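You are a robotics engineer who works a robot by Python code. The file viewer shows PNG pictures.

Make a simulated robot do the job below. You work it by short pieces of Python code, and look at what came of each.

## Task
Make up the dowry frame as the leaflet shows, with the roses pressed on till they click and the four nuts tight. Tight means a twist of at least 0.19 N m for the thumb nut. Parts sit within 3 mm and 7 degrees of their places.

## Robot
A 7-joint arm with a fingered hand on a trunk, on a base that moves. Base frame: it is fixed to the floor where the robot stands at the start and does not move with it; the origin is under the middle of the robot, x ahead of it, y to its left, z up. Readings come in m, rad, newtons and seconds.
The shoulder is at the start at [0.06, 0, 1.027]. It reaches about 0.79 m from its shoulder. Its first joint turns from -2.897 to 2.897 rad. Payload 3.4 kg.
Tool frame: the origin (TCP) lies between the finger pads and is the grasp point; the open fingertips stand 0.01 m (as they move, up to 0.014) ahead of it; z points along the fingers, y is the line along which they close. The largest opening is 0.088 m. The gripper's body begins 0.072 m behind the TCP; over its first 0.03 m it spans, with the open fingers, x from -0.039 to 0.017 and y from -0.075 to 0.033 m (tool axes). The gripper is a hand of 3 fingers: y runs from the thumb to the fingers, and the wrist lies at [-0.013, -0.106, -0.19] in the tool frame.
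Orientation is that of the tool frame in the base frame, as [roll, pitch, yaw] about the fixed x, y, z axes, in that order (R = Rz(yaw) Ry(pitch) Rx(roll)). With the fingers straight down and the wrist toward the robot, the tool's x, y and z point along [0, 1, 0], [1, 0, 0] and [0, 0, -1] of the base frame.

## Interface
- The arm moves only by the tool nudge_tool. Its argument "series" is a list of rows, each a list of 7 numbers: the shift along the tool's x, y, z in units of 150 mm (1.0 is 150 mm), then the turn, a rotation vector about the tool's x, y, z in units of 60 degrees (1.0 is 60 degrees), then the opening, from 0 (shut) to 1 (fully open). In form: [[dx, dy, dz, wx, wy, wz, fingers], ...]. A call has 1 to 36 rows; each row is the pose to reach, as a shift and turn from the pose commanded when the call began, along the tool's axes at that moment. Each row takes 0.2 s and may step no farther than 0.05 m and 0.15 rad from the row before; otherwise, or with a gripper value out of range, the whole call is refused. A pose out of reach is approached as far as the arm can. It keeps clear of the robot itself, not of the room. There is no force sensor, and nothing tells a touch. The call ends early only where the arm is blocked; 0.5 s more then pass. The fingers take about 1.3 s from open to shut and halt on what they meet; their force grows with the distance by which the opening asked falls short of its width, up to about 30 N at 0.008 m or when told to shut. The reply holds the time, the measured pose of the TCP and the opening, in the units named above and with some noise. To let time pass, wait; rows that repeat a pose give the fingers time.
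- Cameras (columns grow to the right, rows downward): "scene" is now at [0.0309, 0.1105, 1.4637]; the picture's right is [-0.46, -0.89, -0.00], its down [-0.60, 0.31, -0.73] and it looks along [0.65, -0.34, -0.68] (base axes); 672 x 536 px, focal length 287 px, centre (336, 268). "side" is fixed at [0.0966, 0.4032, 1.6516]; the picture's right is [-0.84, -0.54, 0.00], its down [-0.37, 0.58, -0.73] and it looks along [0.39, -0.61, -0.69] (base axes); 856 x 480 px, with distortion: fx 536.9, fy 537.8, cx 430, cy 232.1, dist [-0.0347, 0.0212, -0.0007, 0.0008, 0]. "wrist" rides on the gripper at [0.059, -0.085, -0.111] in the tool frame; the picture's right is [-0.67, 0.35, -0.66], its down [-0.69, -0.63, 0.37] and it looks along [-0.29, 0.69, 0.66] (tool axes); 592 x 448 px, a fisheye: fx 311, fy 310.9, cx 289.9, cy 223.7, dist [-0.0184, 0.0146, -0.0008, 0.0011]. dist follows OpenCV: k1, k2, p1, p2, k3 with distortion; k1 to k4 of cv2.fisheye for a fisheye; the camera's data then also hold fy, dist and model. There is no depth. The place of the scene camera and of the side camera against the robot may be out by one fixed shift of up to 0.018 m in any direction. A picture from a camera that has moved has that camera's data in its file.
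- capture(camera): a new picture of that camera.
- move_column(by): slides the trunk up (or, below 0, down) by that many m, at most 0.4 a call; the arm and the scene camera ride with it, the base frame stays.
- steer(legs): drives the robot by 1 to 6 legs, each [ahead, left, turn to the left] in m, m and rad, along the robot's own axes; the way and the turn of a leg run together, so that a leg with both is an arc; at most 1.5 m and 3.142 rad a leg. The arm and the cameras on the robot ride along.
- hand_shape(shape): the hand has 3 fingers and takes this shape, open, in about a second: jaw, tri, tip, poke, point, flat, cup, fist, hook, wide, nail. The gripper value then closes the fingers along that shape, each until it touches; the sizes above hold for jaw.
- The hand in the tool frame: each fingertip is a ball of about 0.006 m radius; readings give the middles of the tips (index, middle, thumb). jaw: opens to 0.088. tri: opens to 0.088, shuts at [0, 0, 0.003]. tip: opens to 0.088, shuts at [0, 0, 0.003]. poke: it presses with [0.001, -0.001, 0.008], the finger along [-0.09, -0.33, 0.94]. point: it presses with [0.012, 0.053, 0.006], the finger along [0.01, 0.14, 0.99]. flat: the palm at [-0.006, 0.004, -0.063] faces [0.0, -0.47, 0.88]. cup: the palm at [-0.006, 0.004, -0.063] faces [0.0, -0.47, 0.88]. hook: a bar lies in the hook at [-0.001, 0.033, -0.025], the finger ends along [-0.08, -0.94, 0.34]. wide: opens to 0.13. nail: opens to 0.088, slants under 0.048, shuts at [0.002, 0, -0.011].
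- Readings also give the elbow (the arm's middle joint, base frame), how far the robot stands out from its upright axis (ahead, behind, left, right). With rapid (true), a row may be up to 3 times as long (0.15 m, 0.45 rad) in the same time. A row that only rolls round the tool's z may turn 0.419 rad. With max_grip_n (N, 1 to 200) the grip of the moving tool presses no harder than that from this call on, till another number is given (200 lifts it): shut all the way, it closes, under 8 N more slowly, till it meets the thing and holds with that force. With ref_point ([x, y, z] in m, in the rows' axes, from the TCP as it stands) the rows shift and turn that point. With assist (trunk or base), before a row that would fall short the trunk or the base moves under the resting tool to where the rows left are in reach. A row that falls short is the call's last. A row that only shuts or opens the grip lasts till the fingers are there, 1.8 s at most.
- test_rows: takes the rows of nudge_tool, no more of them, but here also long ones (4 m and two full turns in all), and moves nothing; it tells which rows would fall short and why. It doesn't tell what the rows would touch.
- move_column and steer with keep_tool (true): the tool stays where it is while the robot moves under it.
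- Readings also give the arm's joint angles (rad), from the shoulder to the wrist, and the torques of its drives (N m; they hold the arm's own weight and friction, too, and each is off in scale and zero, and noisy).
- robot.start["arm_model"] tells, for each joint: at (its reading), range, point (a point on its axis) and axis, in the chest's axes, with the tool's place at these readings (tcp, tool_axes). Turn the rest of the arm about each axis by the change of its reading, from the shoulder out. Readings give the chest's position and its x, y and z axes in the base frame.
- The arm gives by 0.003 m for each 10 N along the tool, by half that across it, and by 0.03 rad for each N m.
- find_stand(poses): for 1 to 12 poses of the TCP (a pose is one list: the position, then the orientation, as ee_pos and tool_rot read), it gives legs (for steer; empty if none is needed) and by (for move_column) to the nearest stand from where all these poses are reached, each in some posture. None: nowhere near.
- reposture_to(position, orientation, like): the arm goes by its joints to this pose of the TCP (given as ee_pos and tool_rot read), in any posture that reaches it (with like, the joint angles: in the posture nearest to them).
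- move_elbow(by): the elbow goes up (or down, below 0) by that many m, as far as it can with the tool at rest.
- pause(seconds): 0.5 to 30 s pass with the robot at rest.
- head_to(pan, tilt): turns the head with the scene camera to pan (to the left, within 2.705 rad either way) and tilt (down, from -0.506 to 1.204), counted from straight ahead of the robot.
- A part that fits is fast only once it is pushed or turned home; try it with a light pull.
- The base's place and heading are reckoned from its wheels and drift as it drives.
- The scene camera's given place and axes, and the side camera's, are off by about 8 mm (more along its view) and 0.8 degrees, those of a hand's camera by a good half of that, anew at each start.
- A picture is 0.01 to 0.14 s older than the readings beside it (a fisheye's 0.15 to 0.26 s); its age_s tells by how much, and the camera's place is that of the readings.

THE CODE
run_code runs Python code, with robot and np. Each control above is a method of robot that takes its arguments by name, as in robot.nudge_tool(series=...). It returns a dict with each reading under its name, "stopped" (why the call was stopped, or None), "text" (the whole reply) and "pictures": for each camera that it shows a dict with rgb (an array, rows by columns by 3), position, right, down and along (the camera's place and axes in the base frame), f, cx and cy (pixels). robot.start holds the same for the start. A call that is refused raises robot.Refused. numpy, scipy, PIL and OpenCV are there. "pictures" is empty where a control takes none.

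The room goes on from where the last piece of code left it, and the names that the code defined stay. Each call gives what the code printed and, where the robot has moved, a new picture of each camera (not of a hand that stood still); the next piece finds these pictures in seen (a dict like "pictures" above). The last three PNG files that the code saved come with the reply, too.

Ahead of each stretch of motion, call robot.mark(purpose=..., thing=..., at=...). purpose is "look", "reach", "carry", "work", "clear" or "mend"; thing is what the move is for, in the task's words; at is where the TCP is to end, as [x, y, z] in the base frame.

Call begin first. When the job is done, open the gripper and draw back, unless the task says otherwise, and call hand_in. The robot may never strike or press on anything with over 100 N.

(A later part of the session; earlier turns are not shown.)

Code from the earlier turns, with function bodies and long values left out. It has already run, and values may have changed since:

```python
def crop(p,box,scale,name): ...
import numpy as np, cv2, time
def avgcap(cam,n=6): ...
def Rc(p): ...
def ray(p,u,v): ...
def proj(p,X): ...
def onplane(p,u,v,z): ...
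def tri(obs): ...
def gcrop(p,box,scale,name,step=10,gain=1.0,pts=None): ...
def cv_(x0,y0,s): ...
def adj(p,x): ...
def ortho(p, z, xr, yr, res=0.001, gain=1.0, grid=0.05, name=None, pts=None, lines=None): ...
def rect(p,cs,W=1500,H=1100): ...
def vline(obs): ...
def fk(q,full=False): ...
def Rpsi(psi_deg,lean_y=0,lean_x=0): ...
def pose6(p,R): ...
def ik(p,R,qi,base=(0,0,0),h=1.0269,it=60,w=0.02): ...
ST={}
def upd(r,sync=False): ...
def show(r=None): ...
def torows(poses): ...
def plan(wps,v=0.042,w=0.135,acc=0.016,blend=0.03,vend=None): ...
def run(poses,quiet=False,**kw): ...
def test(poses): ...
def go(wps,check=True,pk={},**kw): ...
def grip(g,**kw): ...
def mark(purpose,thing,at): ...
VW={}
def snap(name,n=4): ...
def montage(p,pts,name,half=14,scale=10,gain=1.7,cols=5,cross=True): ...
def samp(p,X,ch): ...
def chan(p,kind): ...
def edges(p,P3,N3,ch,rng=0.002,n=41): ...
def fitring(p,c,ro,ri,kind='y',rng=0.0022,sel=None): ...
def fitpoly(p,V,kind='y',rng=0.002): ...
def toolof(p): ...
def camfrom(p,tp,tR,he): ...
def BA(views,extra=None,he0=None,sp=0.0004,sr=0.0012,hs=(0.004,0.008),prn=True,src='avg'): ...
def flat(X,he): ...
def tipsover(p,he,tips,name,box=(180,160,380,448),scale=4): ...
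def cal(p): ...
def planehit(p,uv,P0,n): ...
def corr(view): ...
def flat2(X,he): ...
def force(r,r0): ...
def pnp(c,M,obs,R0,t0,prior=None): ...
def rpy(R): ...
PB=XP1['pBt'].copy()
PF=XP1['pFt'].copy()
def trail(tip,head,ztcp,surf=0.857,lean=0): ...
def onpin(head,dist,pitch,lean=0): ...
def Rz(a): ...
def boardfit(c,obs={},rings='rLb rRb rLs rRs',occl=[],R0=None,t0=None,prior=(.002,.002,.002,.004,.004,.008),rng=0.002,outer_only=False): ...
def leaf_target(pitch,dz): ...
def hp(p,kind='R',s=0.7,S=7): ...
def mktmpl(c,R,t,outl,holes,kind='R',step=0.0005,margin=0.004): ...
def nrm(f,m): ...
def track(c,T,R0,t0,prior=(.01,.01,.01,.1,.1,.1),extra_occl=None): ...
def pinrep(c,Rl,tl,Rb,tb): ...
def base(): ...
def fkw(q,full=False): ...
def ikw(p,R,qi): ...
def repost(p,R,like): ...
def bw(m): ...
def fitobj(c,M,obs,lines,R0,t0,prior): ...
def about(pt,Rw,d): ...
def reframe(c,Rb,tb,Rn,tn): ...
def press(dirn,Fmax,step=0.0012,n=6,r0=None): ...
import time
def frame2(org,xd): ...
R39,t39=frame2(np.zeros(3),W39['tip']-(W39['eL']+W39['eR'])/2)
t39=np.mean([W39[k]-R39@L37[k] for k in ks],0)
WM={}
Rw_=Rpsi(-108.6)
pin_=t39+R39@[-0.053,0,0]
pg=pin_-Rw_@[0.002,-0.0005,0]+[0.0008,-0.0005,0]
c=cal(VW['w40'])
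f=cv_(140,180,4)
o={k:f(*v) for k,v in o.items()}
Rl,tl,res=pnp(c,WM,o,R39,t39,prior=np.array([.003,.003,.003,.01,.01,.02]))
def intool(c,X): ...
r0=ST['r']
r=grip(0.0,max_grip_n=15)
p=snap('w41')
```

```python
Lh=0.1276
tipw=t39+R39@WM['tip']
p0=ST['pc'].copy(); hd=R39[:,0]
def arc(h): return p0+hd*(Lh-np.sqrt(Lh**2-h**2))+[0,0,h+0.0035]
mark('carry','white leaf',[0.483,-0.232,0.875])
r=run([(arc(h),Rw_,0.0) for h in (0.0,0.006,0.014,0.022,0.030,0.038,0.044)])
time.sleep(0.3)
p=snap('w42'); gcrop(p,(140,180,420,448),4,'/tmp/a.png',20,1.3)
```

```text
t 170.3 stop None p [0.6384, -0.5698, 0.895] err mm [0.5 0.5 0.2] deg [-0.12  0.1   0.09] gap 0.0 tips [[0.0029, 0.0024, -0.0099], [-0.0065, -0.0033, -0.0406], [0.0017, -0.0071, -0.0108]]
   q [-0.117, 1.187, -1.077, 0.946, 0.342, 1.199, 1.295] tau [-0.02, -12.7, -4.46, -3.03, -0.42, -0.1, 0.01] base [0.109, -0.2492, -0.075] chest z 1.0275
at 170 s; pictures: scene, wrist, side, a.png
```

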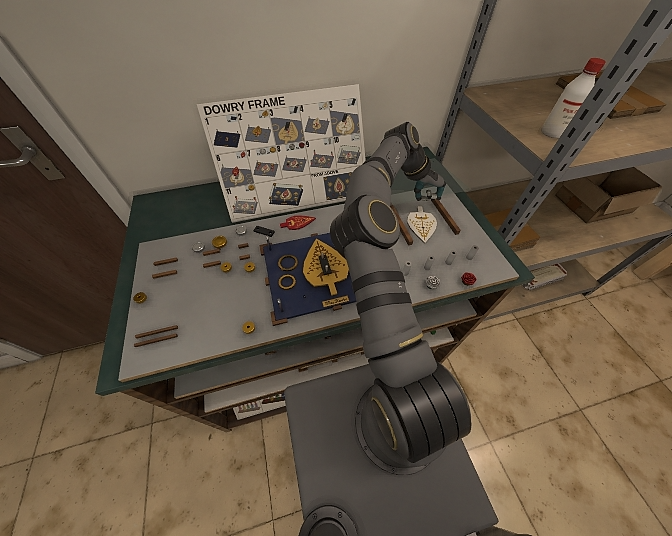

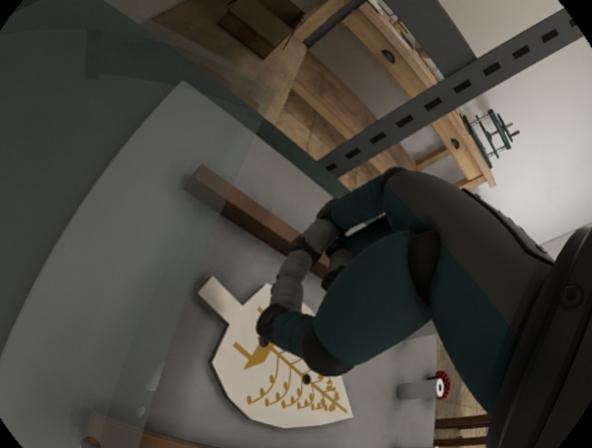

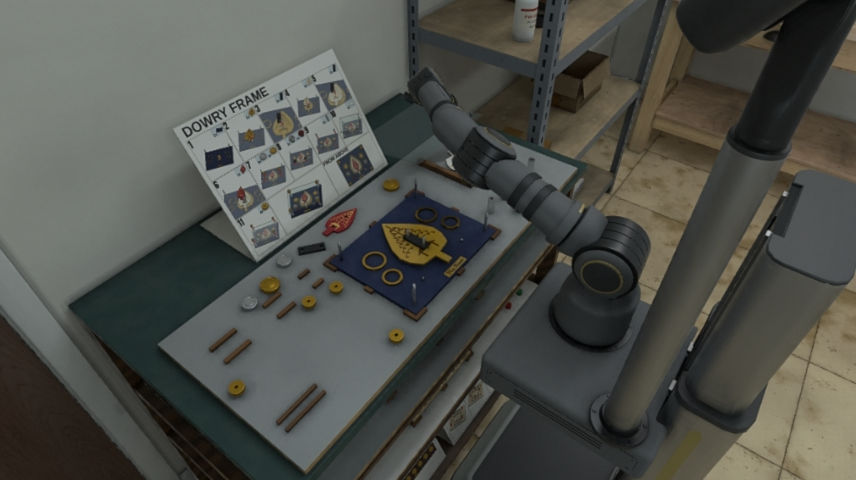

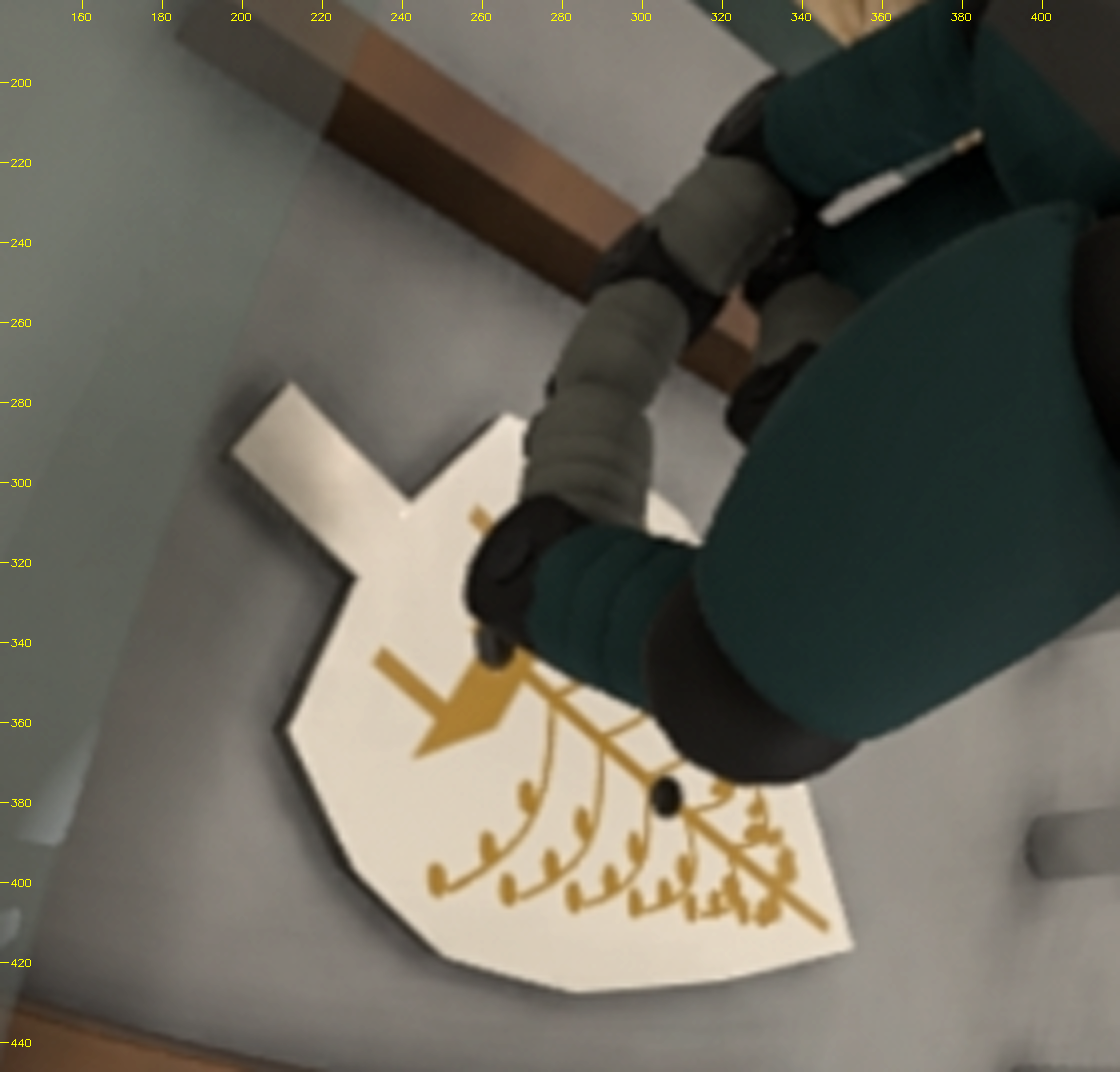

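```python
c41=cal(VW['w41']); f=cv_(140,180,4)
o=dict(ep=(534,277),em=(484,368),np=(676,411),nm=(633,505),v2m=(669,863),v3m=(767,947),v4m=(888,961),tip=(1112,865),b1m=(751,860),b2m=(819,857),b3m=(880,852),vt=(1090,849))
o={k:f(*v) for k,v in o.items()}
Rl1,tl1,res=pnp(c41,WM,o,R39,t39,prior=np.array([.003,.003,.003,.03,.03,.02])); print(res)
print('world',tl1,rpy(Rl1)); print('stem top in tool',np.round(intool(c41,tl1+Rl1@[-0.053,0,0])*1e3,1),np.round(c41['tR'].T@Rl1,3))
c=cal(VW['w42'])
o=dict(ep=(292,382),em=(230,452),np=(410,501),nm=(357,576),sp=(506,413),sm=(286,731),v2m=(355,870),v3m=(443,956),v4m=(577,992),tip=(853,945),b1m=(437,880),b2m=(508,889),b3m=(574,897),vt=(826,929),hu=(666,797),fm=(378,654))
o={k:f(*v) for k,v in o.items()}
Rl,tl,res=pnp(c,WM,o,R39,t39,prior=np.array([.01,.01,.003,.01,.01,.1])); print(res)
print('world',tl,rpy(Rl),'pinch',tl+Rl@[-0.053,0,0],'dp',ST['pc']-c['tp'])
gcrop(VW['w41'],(240,210,360,350),8,'/tmp/a.png',10,2.2)
gcrop(VW['w42'],(240,210,360,350),8,'/tmp/b.png',10,2.0)
```

```text
{'ep': [0.2, -0.1], 'em': [-0.4, -0.5], 'np': [-0.1, 0.5], 'nm': [0.3, 0.6], 'v2m': [-0.2, -0.2], 'v3m': [-0.1, 0.1], 'v4m': [0.4, -0.7], 'tip': [-0.3, 0.1], 'b1m': [0.4, 0.6], 'b2m': [-0.0, -0.3], 'b3m': [-0.3, 0.2], 'vt': [0.3, -0.1]}
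world [ 0.59584152 -0.55558383  0.86038499] [-3.0000e-02  1.0000e-01  1.6132e+02]
stem top in tool [  2.1  -0.4 -10.1] [[-1.    -0.003 -0.002]
 [-0.003  1.     0.004]
 [ 0.002  0.004 -1.   ]]
{'ep': [-0.5, -0.1], 'em': [0.4, -0.2], 'np': [-0.1, 0.3], 'nm': [0.0, 0.2], 'sp': [-0.0, 0.0], 'sm': [0.6, -0.3], 'v2m': [-0.5, -0.3], 'v3m': [0.2, 0.3], 'v4m': [-0.2, -0.5], 'tip': [-0.4, 0.2], 'b1m': [0.1, 0.8], 'b2m': [-0.1, 0.0], 'b3m': [-0.0, 0.0], 'vt': [0.5, -0.3], 'hu': [0.3, -0.1], 'fm': [-0.2, 0.1]}
world [ 0.59706502 -0.54491397  0.85969872] [9.0000e-02 1.3000e-01 1.5652e+02] pinch [ 0.6456776  -0.56602801  0.85981619] dp [ 0.00072342 -0.00073707 -0.00079609]
at 170 s; pictures: a.png, b.png
```

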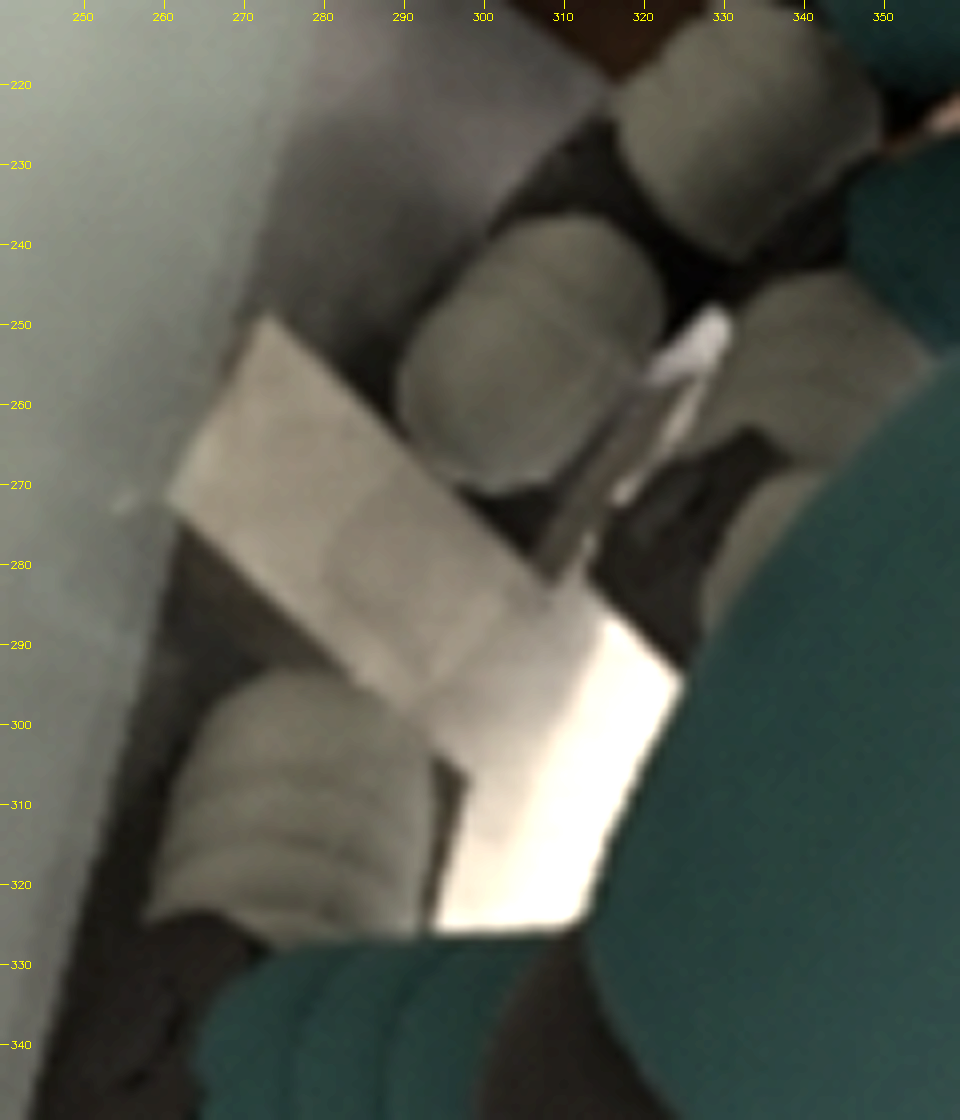

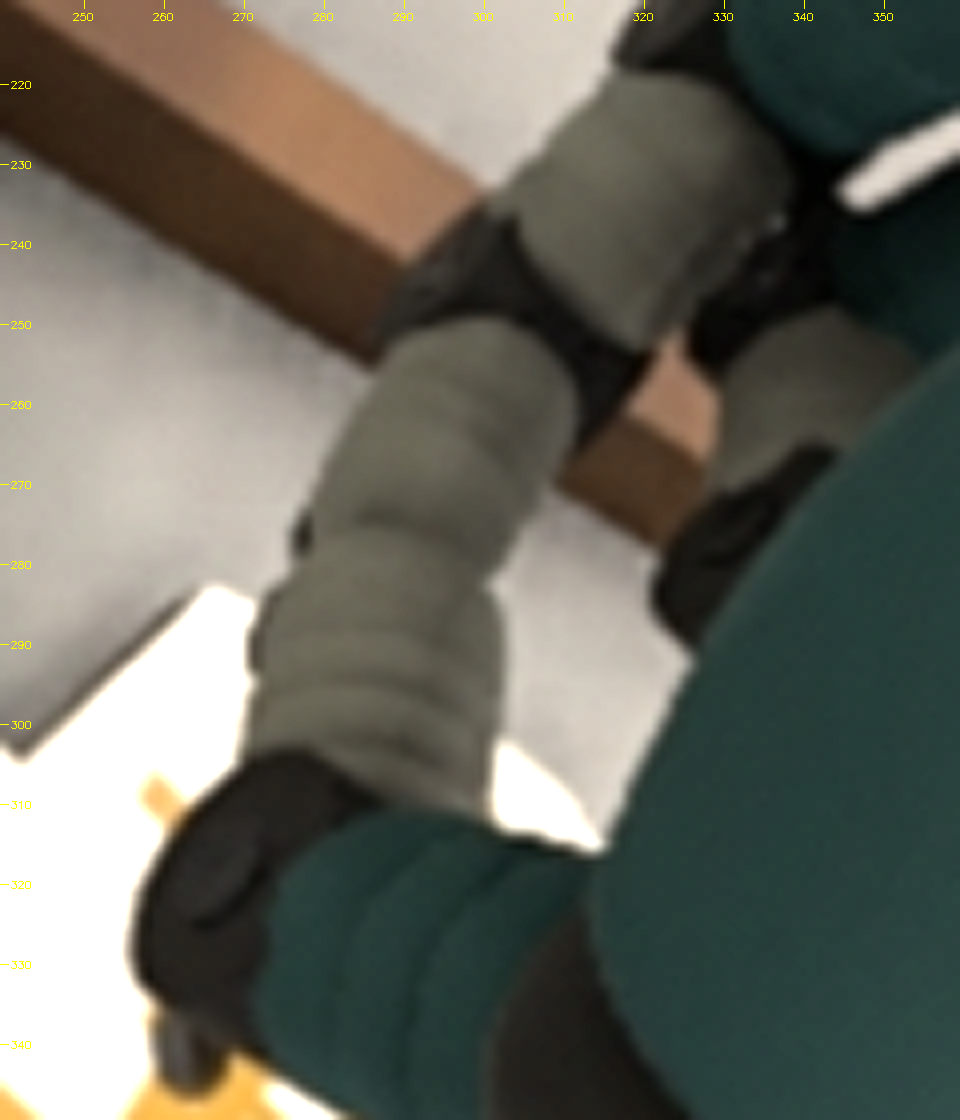

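```python
def snap(name,n=4,wait=True):
    if wait: upd(robot.pause(seconds=0.5))
    p=avgcap('wrist',n); p['ee']=(ST['p'].copy(),ST['R'].copy()); VW[name]=p; return p
p=snap('w43'); show()
print('diff to w42',np.abs(p['f32']-VW['w42']['f32']).mean(), p.get('age_s'))
a0=cv2.cvtColor(VW['w42']['rgb'],cv2.COLOR_RGB2GRAY); a1=cv2.cvtColor(p['rgb'],cv2.COLOR_RGB2GRAY)
ks=list(o); P0=np.float32([o[k] for k in ks]).reshape(-1,1,2)
P1,st,er=cv2.calcOpticalFlowPyrLK(a0,a1,P0,None,winSize=(15,15),maxLevel=2); print(np.round((P1-P0).reshape(-1,2),2))
o2={k:tuple(P1[i,0]) for i,k in enumerate(ks)}
c=cal(p); Rl,tl,res=pnp(c,WM,o2,Rl,tl,prior=np.array([.01,.01,.003,.01,.01,.1]))
print('world',tl,rpy(Rl),'pinch',tl+Rl@[-0.053,0,0],'dp',ST['pc']-c['tp'])
```

```text
t 170.8 stop None p [0.6385, -0.5697, 0.8949] err mm [0.6 0.6 0.1] deg [-0.12  0.1   0.09] gap 0.0 tips [[0.0033, 0.0028, -0.011], [-0.007, -0.003, -0.0427], [0.0019, -0.0055, -0.0108]]
   q [-0.117, 1.189, -1.077, 0.944, 0.342, 1.199, 1.295] tau [-0.12, -12.65, -4.45, -2.77, -0.41, -0.18, 0.04] base [0.109, -0.2492, -0.075] chest z 1.0275
diff to w42 4.275483 0.212
[[-0.13 -0.17]
 [-0.24 -0.05]
 [-0.11 -0.22]
 [-0.23 -0.1 ]
 [-0.28 -0.16]
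 [-0.23 -0.18]
 [-0.3  -0.21]
 [-0.54 -0.3 ]
 [-0.25 -0.08]
 [-0.08  0.  ]
 [-0.13 -0.16]
 [-0.17 -0.26]
 [-0.21 -0.29]
 [-0.07  0.04]
 [-0.23 -0.12]
 [ 0.21  0.19]]
world [ 0.5971988  -0.54490221  0.85947065] [1.4000e-01 1.3000e-01 1.5654e+02] pinch [ 0.64581806 -0.56600088  0.85958726] dp [ 0.00062615 -0.00083073 -0.00070172]
at 171 s; pictures: scene, wrist, side
```

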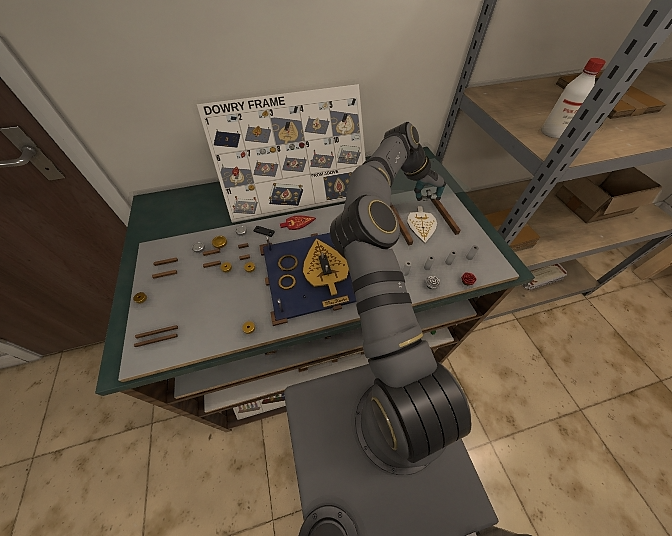

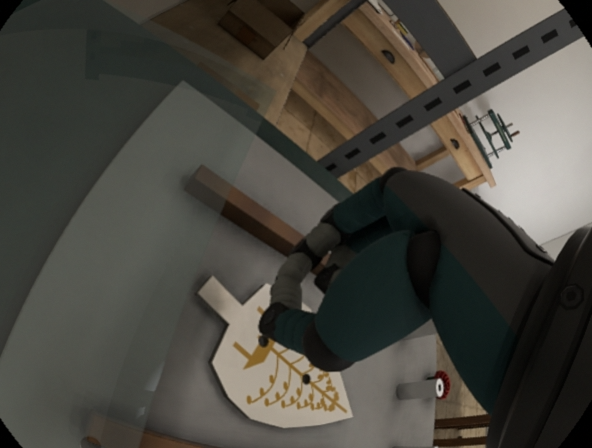

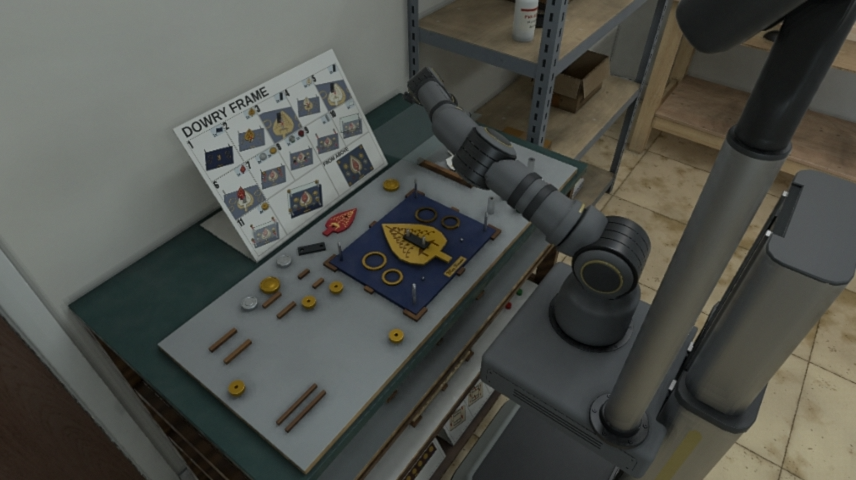

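```python
Rw_=Rpsi(156.5-270)
pin_=tl+Rl@[-0.053,0,0]
pg=pin_-Rw_@[0.002,-0.0015,0]+[0.001,-0.0005,0]; pg[2]=0.8498
print(pg)
mark('mend','white leaf',pg)
r0=ST['r']
r=go([(pg+[-0.002,0,0.022],Rw_,0.29,0.012),(pg,Rw_,0.29,0.008)],pk=dict(v=0.02,acc=0.01,blend=0.008))
print(force(r,r0))
r=grip(0.0,max_grip_n=5)
p=snap('w44'); show(); gcrop(p,(140,180,420,448),4,'/tmp/a.png',20,1.3)
```

```text
[ 0.64438581 -0.56707898  0.8498    ]
t 172.5 stop None p [0.6451, -0.568, 0.8515] err mm [ 0.7 -0.9  1.7] deg [-0.17  0.13  0.12] gap 0.0252 tips [[0.0011, 0.0174, -0.0103], [-0.007, -0.003, -0.0383], [0.0011, -0.0189, -0.0116]]
   q [-0.063, 1.311, -1.049, 0.822, 0.363, 1.246, 1.435] tau [-0.35, -13.03, -4.04, -2.17, -0.4, -0.17, 0.04] base [0.109, -0.2492, -0.075] chest z 1.0275
[0.2315694  0.33147655 0.91374597]
t 174.2 stop None p [0.6451, -0.568, 0.8519] err mm [ 0.7 -0.9  2.1] deg [-0.17  0.13  0.12] gap 0.0091 tips [[0.0027, 0.0092, -0.0095], [-0.0079, -0.0022, -0.0442], [0.0018, -0.0135, -0.0123]]
   q [-0.065, 1.309, -1.049, 0.822, 0.363, 1.246, 1.435] tau [-0.15, -12.87, -3.82, -2.13, -0.35, 0.0, 0.01] base [0.109, -0.2492, -0.075] chest z 1.0275
t 174.7 stop None p [0.6451, -0.5679, 0.8519] err mm [ 0.7 -0.8  2.1] deg [-0.17  0.13  0.12] gap 0.009 tips [[0.0027, 0.0092, -0.0095], [-0.0067, -0.0031, -0.0476], [0.0018, -0.0135, -0.0123]]
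   q [-0.065, 1.309, -1.049, 0.822, 0.363, 1.246, 1.435] tau [0.0, -12.68, -3.8, -2.17, -0.36, 0.03, 0.0] base [0.109, -0.2492, -0.075] chest z 1.0275
at 175 s; pictures: scene, wrist, side, a.png
```

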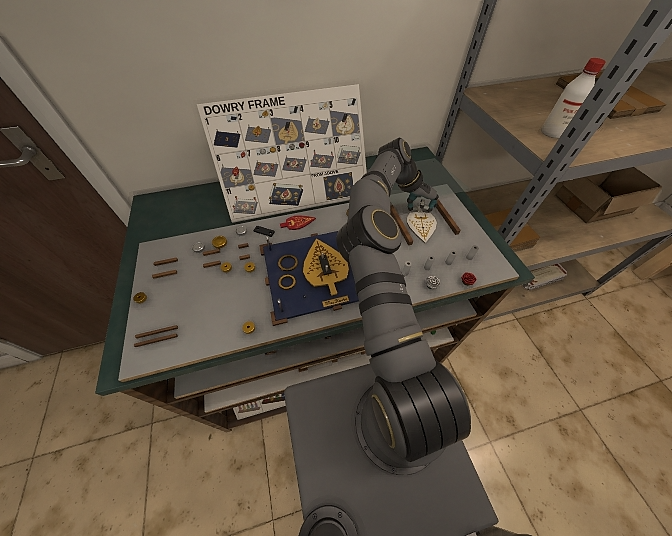

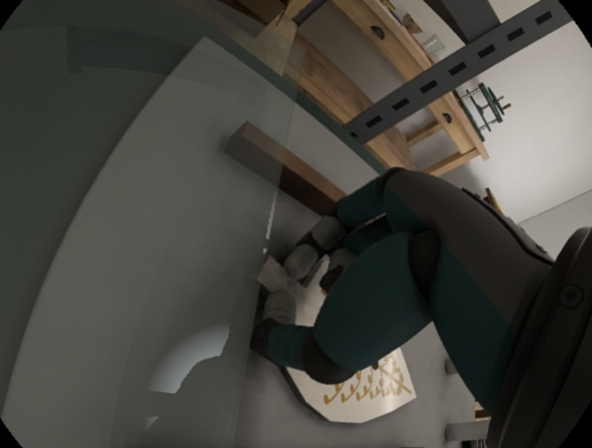

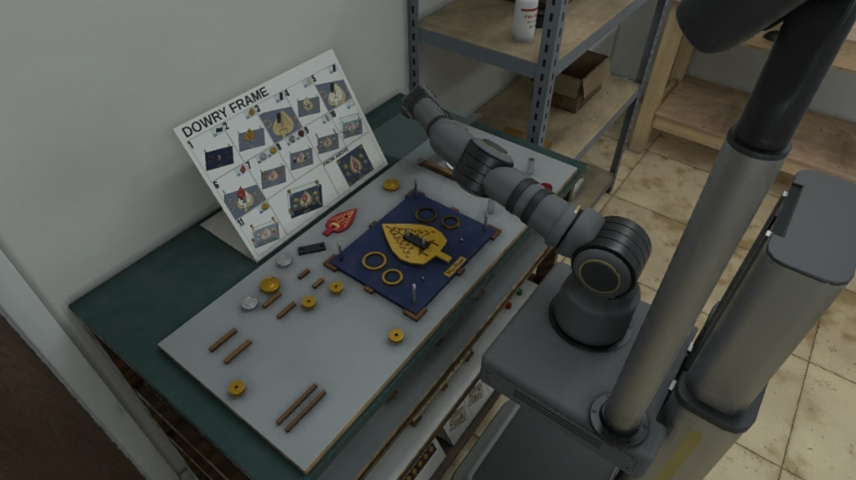

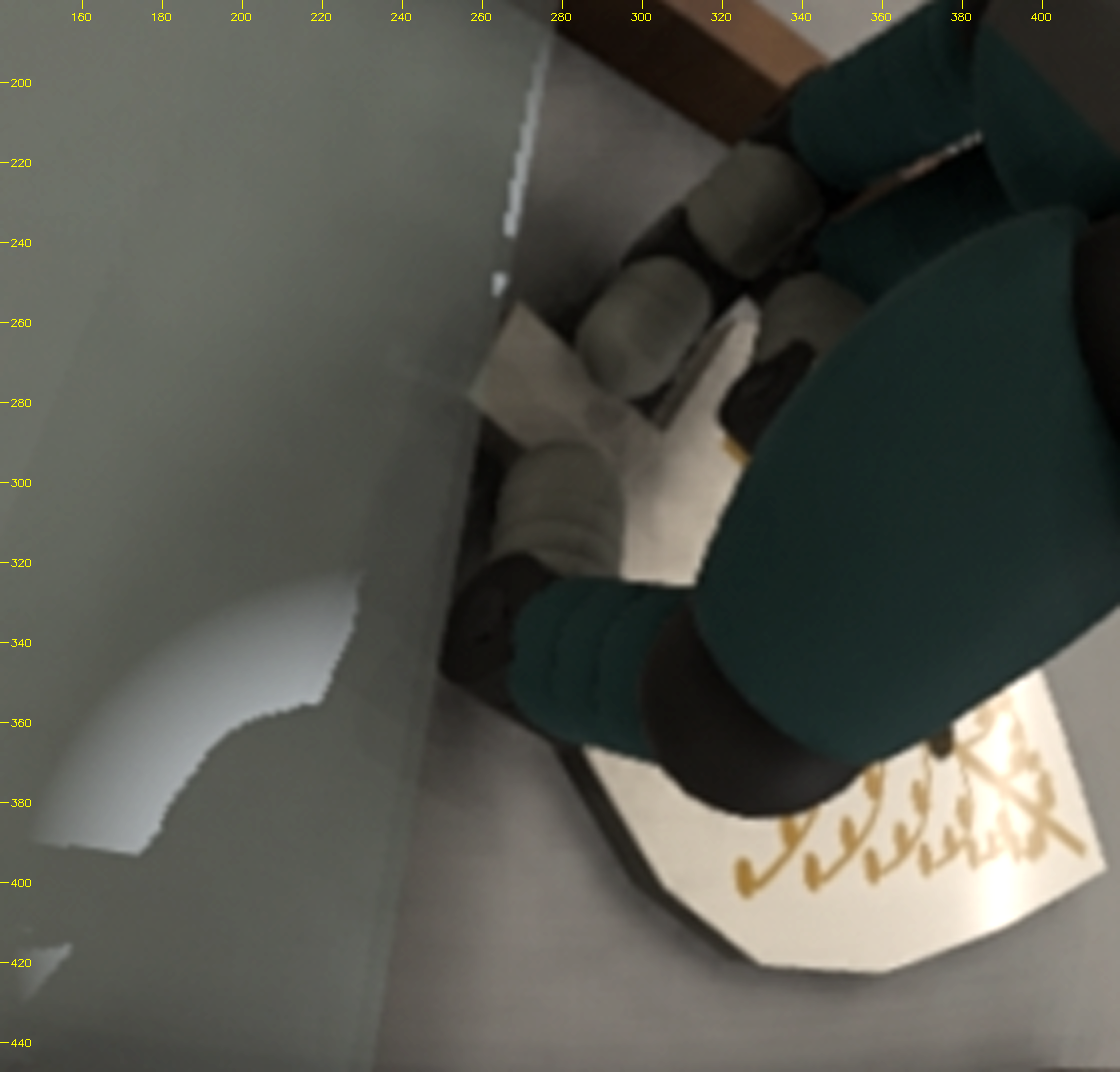

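```python
c=cal(VW['w44']); f=cv_(140,180,4)
o=dict(ep=(519,301),em=(469,394),np=(662,432),v2m=(665,887),v3m=(760,964),v4m=(883,972),tip=(1105,869),b1m=(745,877),b2m=(812,873),b3m=(872,865),vt=(1084,853),sp=(748,297))
o={k:f(*v) for k,v in o.items()}
Rl1,tl1,res=pnp(c,WM,o,Rl,tl,prior=np.array([.003,.003,.003,.03,.03,.02])); print(res)
print('world',tl1,rpy(Rl1)); print('stem top in tool',np.round(intool(c,tl1+Rl1@[-0.053,0,0])*1e3,1),np.round(c['tR'].T@Rl1,3))
tips=np.array(ST['r']['fingertips']) if 'fingertips' in ST['r'] else None
print([k for k in ST['r']])
gcrop(VW['w44'],(240,210,360,350),8,'/tmp/a.png',10,2.2)
print(ST['r']['text'])
```

```text
{'ep': [0.4, -0.4], 'em': [-0.1, -0.1], 'np': [0.6, 0.2], 'v2m': [-1.0, -0.5], 'v3m': [-0.0, 0.4], 'v4m': [0.1, -0.3], 'tip': [-0.1, -0.2], 'b1m': [0.1, 1.2], 'b2m': [-0.0, -0.2], 'b3m': [0.0, 0.4], 'vt': [0.2, -0.1], 'sp': [-1.3, 4.8]}
world [ 0.59880689 -0.54488453  0.86128297] [  0.27   0.29 157.66]
stem top in tool [ 1.8 -3.5 -9.5] [[-1.     0.019 -0.007]
 [ 0.019  1.    -0.001]
 [ 0.007 -0.001 -1.   ]]
['stopped', 'text', 't', 'ee_pos', 'tool_rot', 'finger_gap', 'shape', 'fingertips', 'joint angles', 'joint torques', 'elbow', 'trunk travel left (down, up)', 'robot x, y, heading', 'stands out', 'chest position', 'chest axes', 'head pan, tilt', 'pictures']
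t: 174.7
ee_pos: [0.6451, -0.5679, 0.8519]
tool_rot: [3.138, 0.001, -0.408]
finger_gap: 0.009
shape: nail
fingertips: [[0.0027, 0.0092, -0.0095], [-0.0067, -0.0031, -0.0476], [0.0018, -0.0135, -0.0123]]
joint angles: [-0.065, 1.309, -1.049, 0.822, 0.363, 1.246, 1.435]
joint torques: [0.0, -12.68, -3.8, -2.17, -0.36, 0.03, 0.0]
elbow: [0.4245, -0.284, 1.0775]
trunk travel left (down, up): [-0.5, 0.09]
robot x, y, heading: [0.109, -0.2492, -0.075]
stands out: [0.669, 0.28, 0.27, 0.324]
chest position: [0.1074, -0.2492, 1.0275]
chest axes: [[0.9972, -0.0748, -0.0001], [0.0748, 0.9972, -0.0003], [0.0002, 0.0003, 1.0]]
head pan, tilt: [-0.251, 0.951]
at 175 s; pictures: a.png
```

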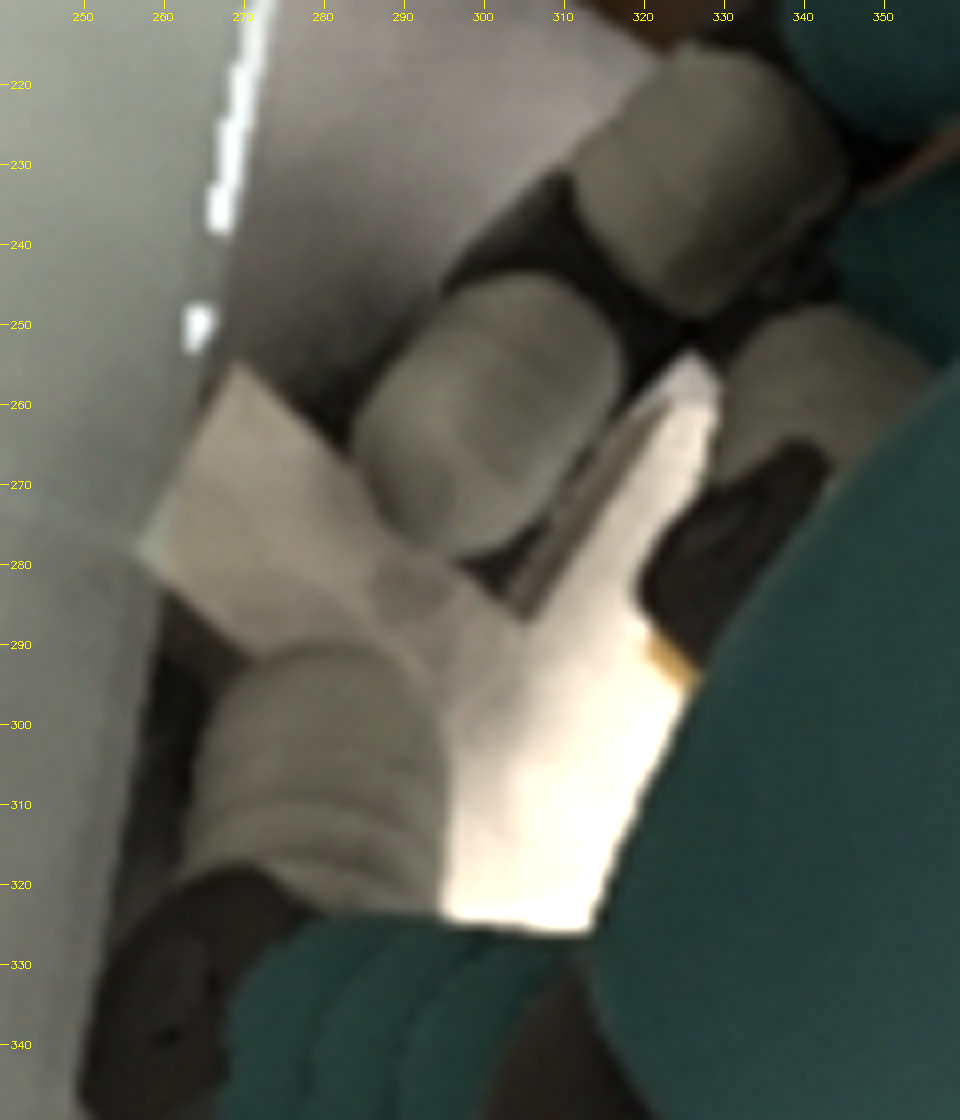

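```python
p0=ST['pc'].copy()
r=run([(p0+[0,0,h],Rw_,0.0) for h in (0.005,0.012)])
p=snap('w45'); show(); gcrop(p,(140,180,420,448),4,'/tmp/a.png',20,1.3)
```

```text
t 175.5 stop None p [0.6442, -0.5671, 0.8642] err mm [-0.2 -0.   2.4] deg [-0.17  0.13  0.12] gap 0.0088 tips [[0.0027, 0.0092, -0.0095], [-0.0067, -0.0031, -0.0476], [0.0018, -0.0135, -0.0123]]
   q [-0.063, 1.29, -1.054, 0.817, 0.356, 1.267, 1.426] tau [0.18, -13.81, -4.26, -2.87, -0.49, -0.05, 0.01] base [0.109, -0.2492, -0.075] chest z 1.0275
t 176.0 stop None p [0.6444, -0.5671, 0.8643] err mm [ 0.  -0.   2.5] deg [-0.17  0.13  0.12] gap 0.0088 tips [[0.0027, 0.0092, -0.0095], [-0.0067, -0.0031, -0.0476], [0.0018, -0.0135, -0.0123]]
   q [-0.063, 1.29, -1.052, 0.817, 0.356, 1.267, 1.426] tau [-0.17, -13.32, -4.2, -2.62, -0.47, -0.13, 0.03] base [0.109, -0.2492, -0.075] chest z 1.0275
at 176 s; pictures: scene, wrist, side, a.png
```

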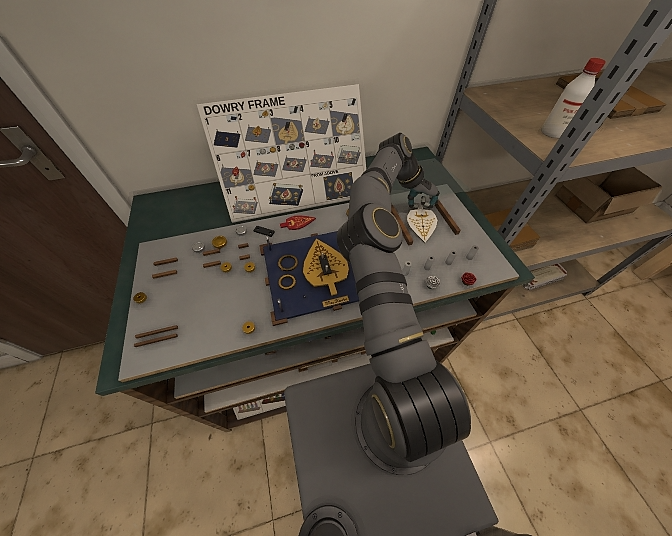

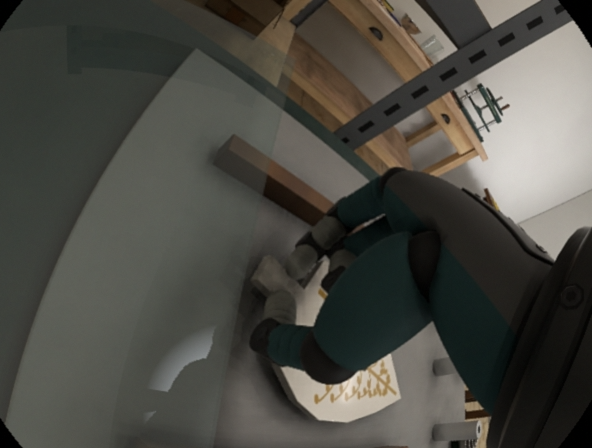

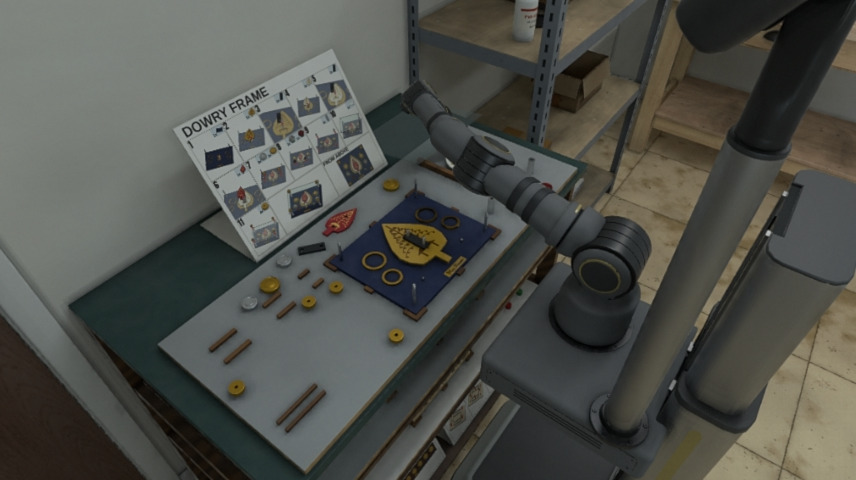

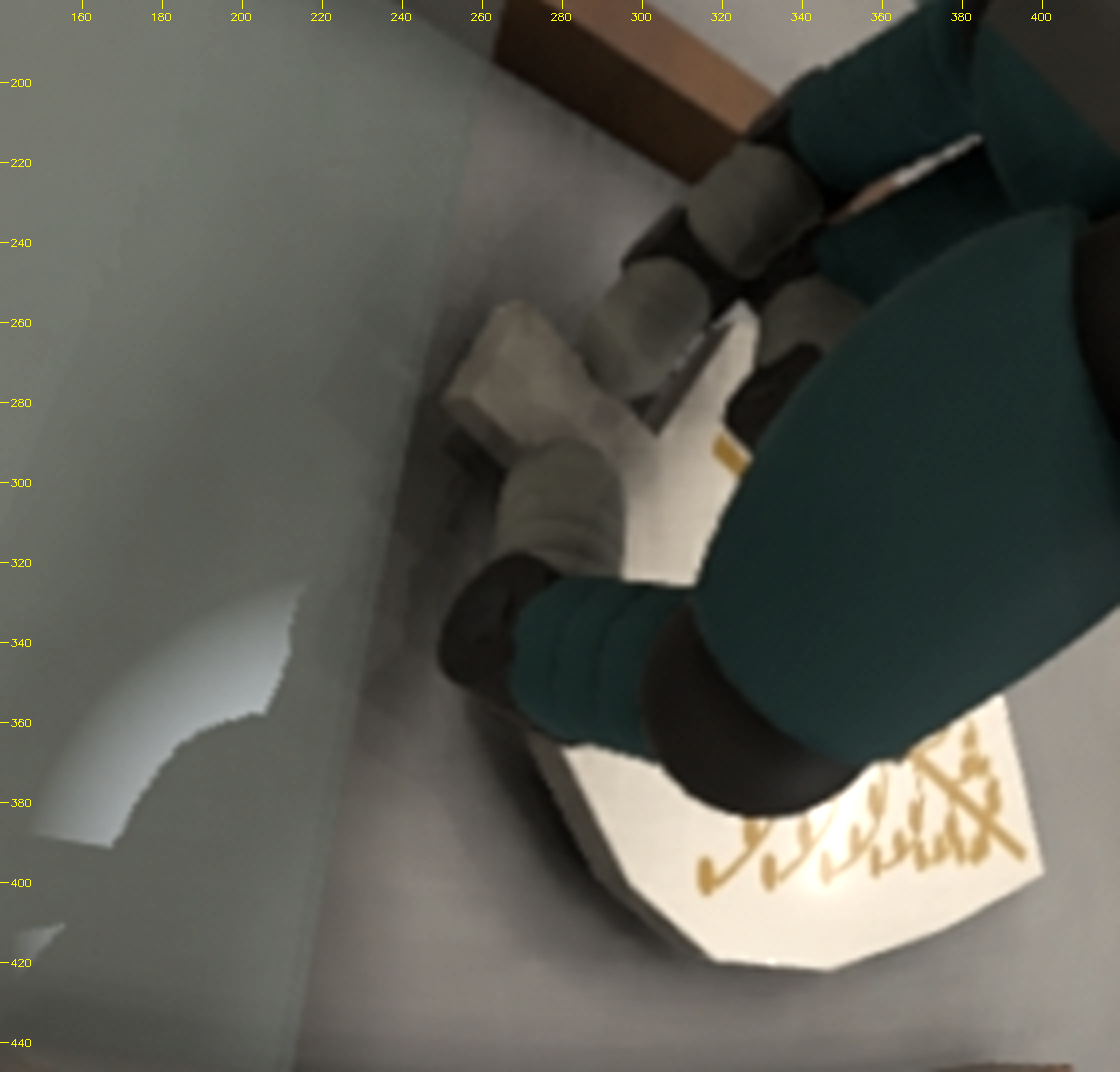

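```python
Pt=np.array([0.002,-0.0025,-0.0075]); dp=np.zeros(3)
def lp(pinch,head,lean):
    R=Rpsi(head-270,lean_y=lean); return (np.array(pinch)-R@Pt+dp,R,0.0)
def hv(head): return np.array([np.cos(np.radians(head)),np.sin(np.radians(head)),0])
def ontip(T,head,pitch,lean): return lp(T-Lh*np.cos(np.radians(pitch))*hv(head)+[0,0,Lh*np.sin(np.radians(pitch))+0.002],head,lean)
pn=ST['pc']+ST['Rc']@Pt
T0=pn+Lh*np.cos(np.radians(5.5))*hv(157); T0[2]=0.8558; print(T0,PB,PF)
wp=[ontip(T0,156.5,12,7),ontip(T0,156.5,20,15),ontip(T0,158,28,23),ontip(T0,168,34,29)]+[ontip(T0,h,35,30) for h in np.linspace(182,264.5,6)]
ps=plan(wp,v=0.018,w=0.12,acc=0.006,blend=0.012); test(ps)
for P_,R_,_ in wp: print(np.round(P_,3),np.round(np.linalg.norm(P_+R_@[-0.013,-0.106,-0.19]-[0.168,-0.254,1.026]),3))
```

```text
[ 0.53030113 -0.51595607  0.8558    ] [ 0.5555721  -0.2367797   0.89917839] [ 0.51536132 -0.23400371  0.89928767]
22 rows: every row is in reach
fingertips at the last pose, as now bent (base frame): [[0.552, -0.413, 0.935], [0.537, -0.439, 0.962], [0.528, -0.413, 0.936]]
[ 0.643 -0.568  0.877] 0.526
[ 0.639 -0.566  0.894] 0.497
[ 0.635 -0.561  0.91 ] 0.465
[ 0.635 -0.541  0.922] 0.424
[ 0.637 -0.515  0.923] 0.396
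[ 0.632 -0.485  0.923] 0.372
[ 0.619 -0.457  0.923] 0.355
[ 0.599 -0.434  0.923] 0.348
[ 0.573 -0.418  0.923] 0.352
[ 0.543 -0.41   0.923] 0.366
at 176 s; pictures: scene, wrist, side
```

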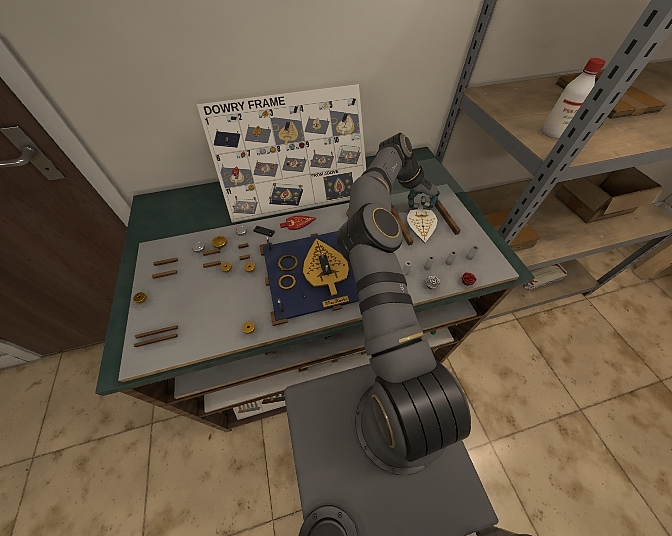

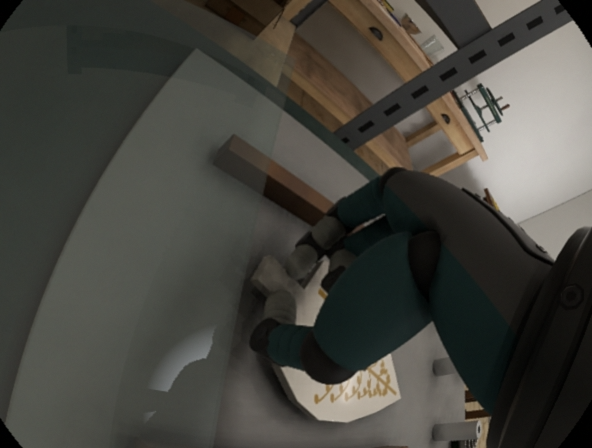

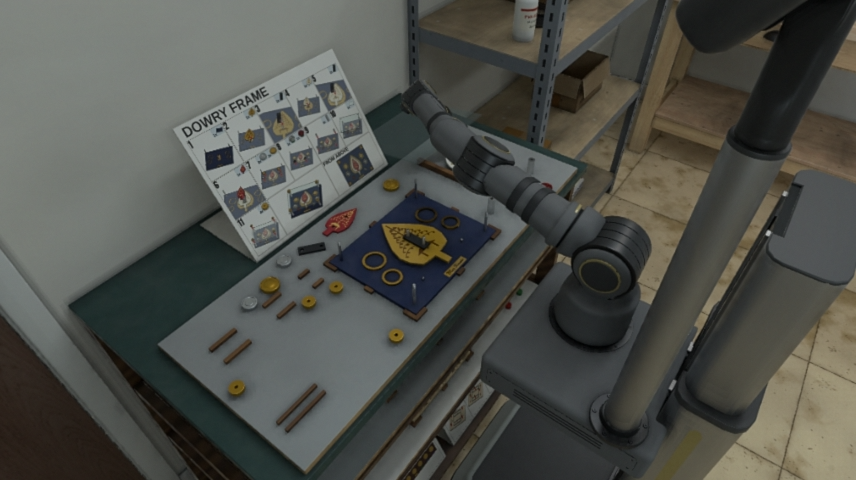

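```python
mark('carry','white leaf',[0.483,-0.232,0.875])
r=run(ps)
p=snap('w46',wait=False)
```

```text
t 181.6 stop None p [0.5427, -0.4106, 0.9256] err mm [-0.3 -0.5  2.1] deg [ 0.   -0.23  0.05] gap 0.0058 tips [[0.0029, 0.0081, -0.0094], [-0.0067, -0.0031, -0.0476], [0.0024, -0.0127, -0.011]]
   q [1.792, 0.819, 1.351, 2.009, -0.068, 0.571, -0.428] tau [-0.55, -6.89, 4.88, -3.12, 0.34, -0.3, 0.07] base [0.109, -0.2492, -0.075] chest z 1.0255
at 182 s; pictures: scene, wrist, side
```

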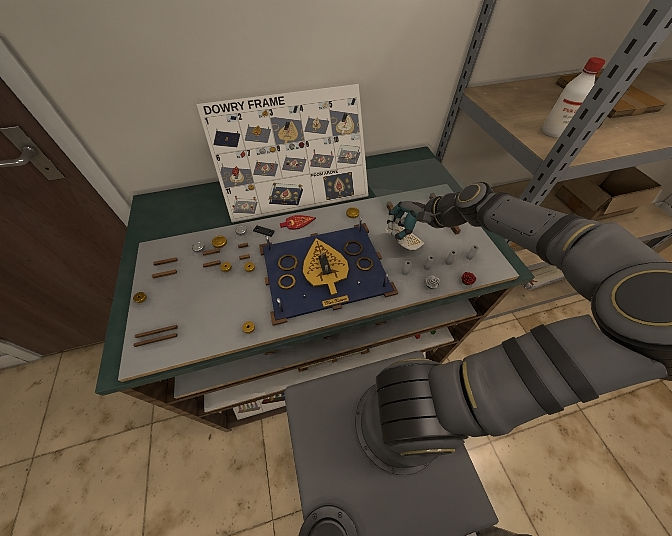

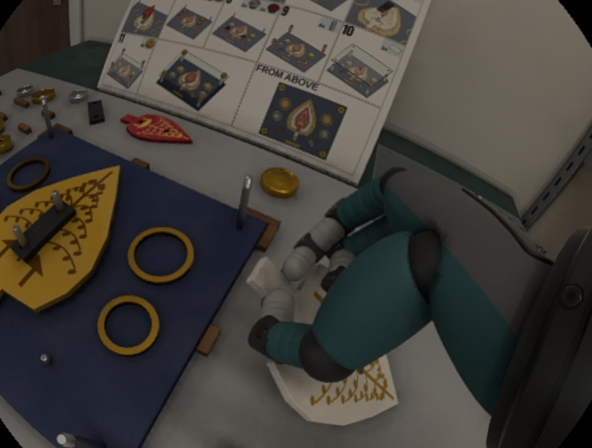

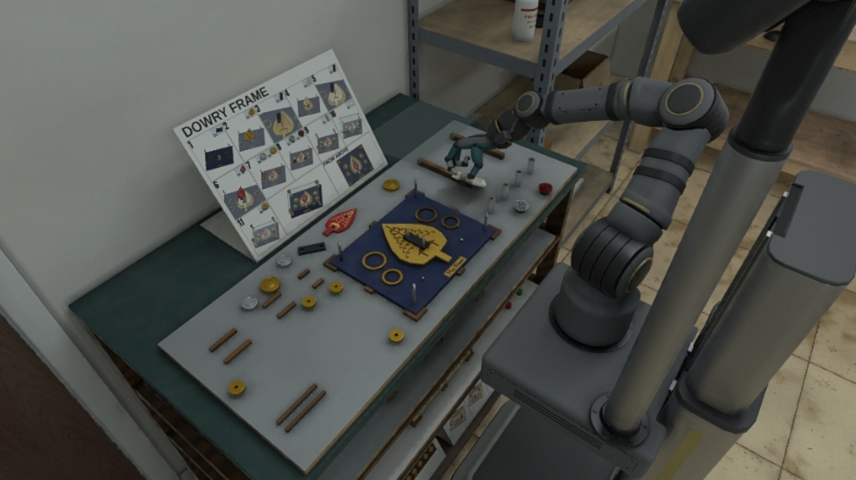

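```python
gcrop(VW['w46'],(200,200,440,448),4,'/tmp/a.png',20,1.8)
ps_=avgcap('side',4); gcrop(ps_,(360,70,560,220),5,'/tmp/b.png',20,1.8)
pc_=avgcap('scene',4); gcrop(pc_,(350,130,520,270),6,'/tmp/c.png',20,1.5)
```

```text
at 182 s; pictures: a.png, b.png, c.png
```

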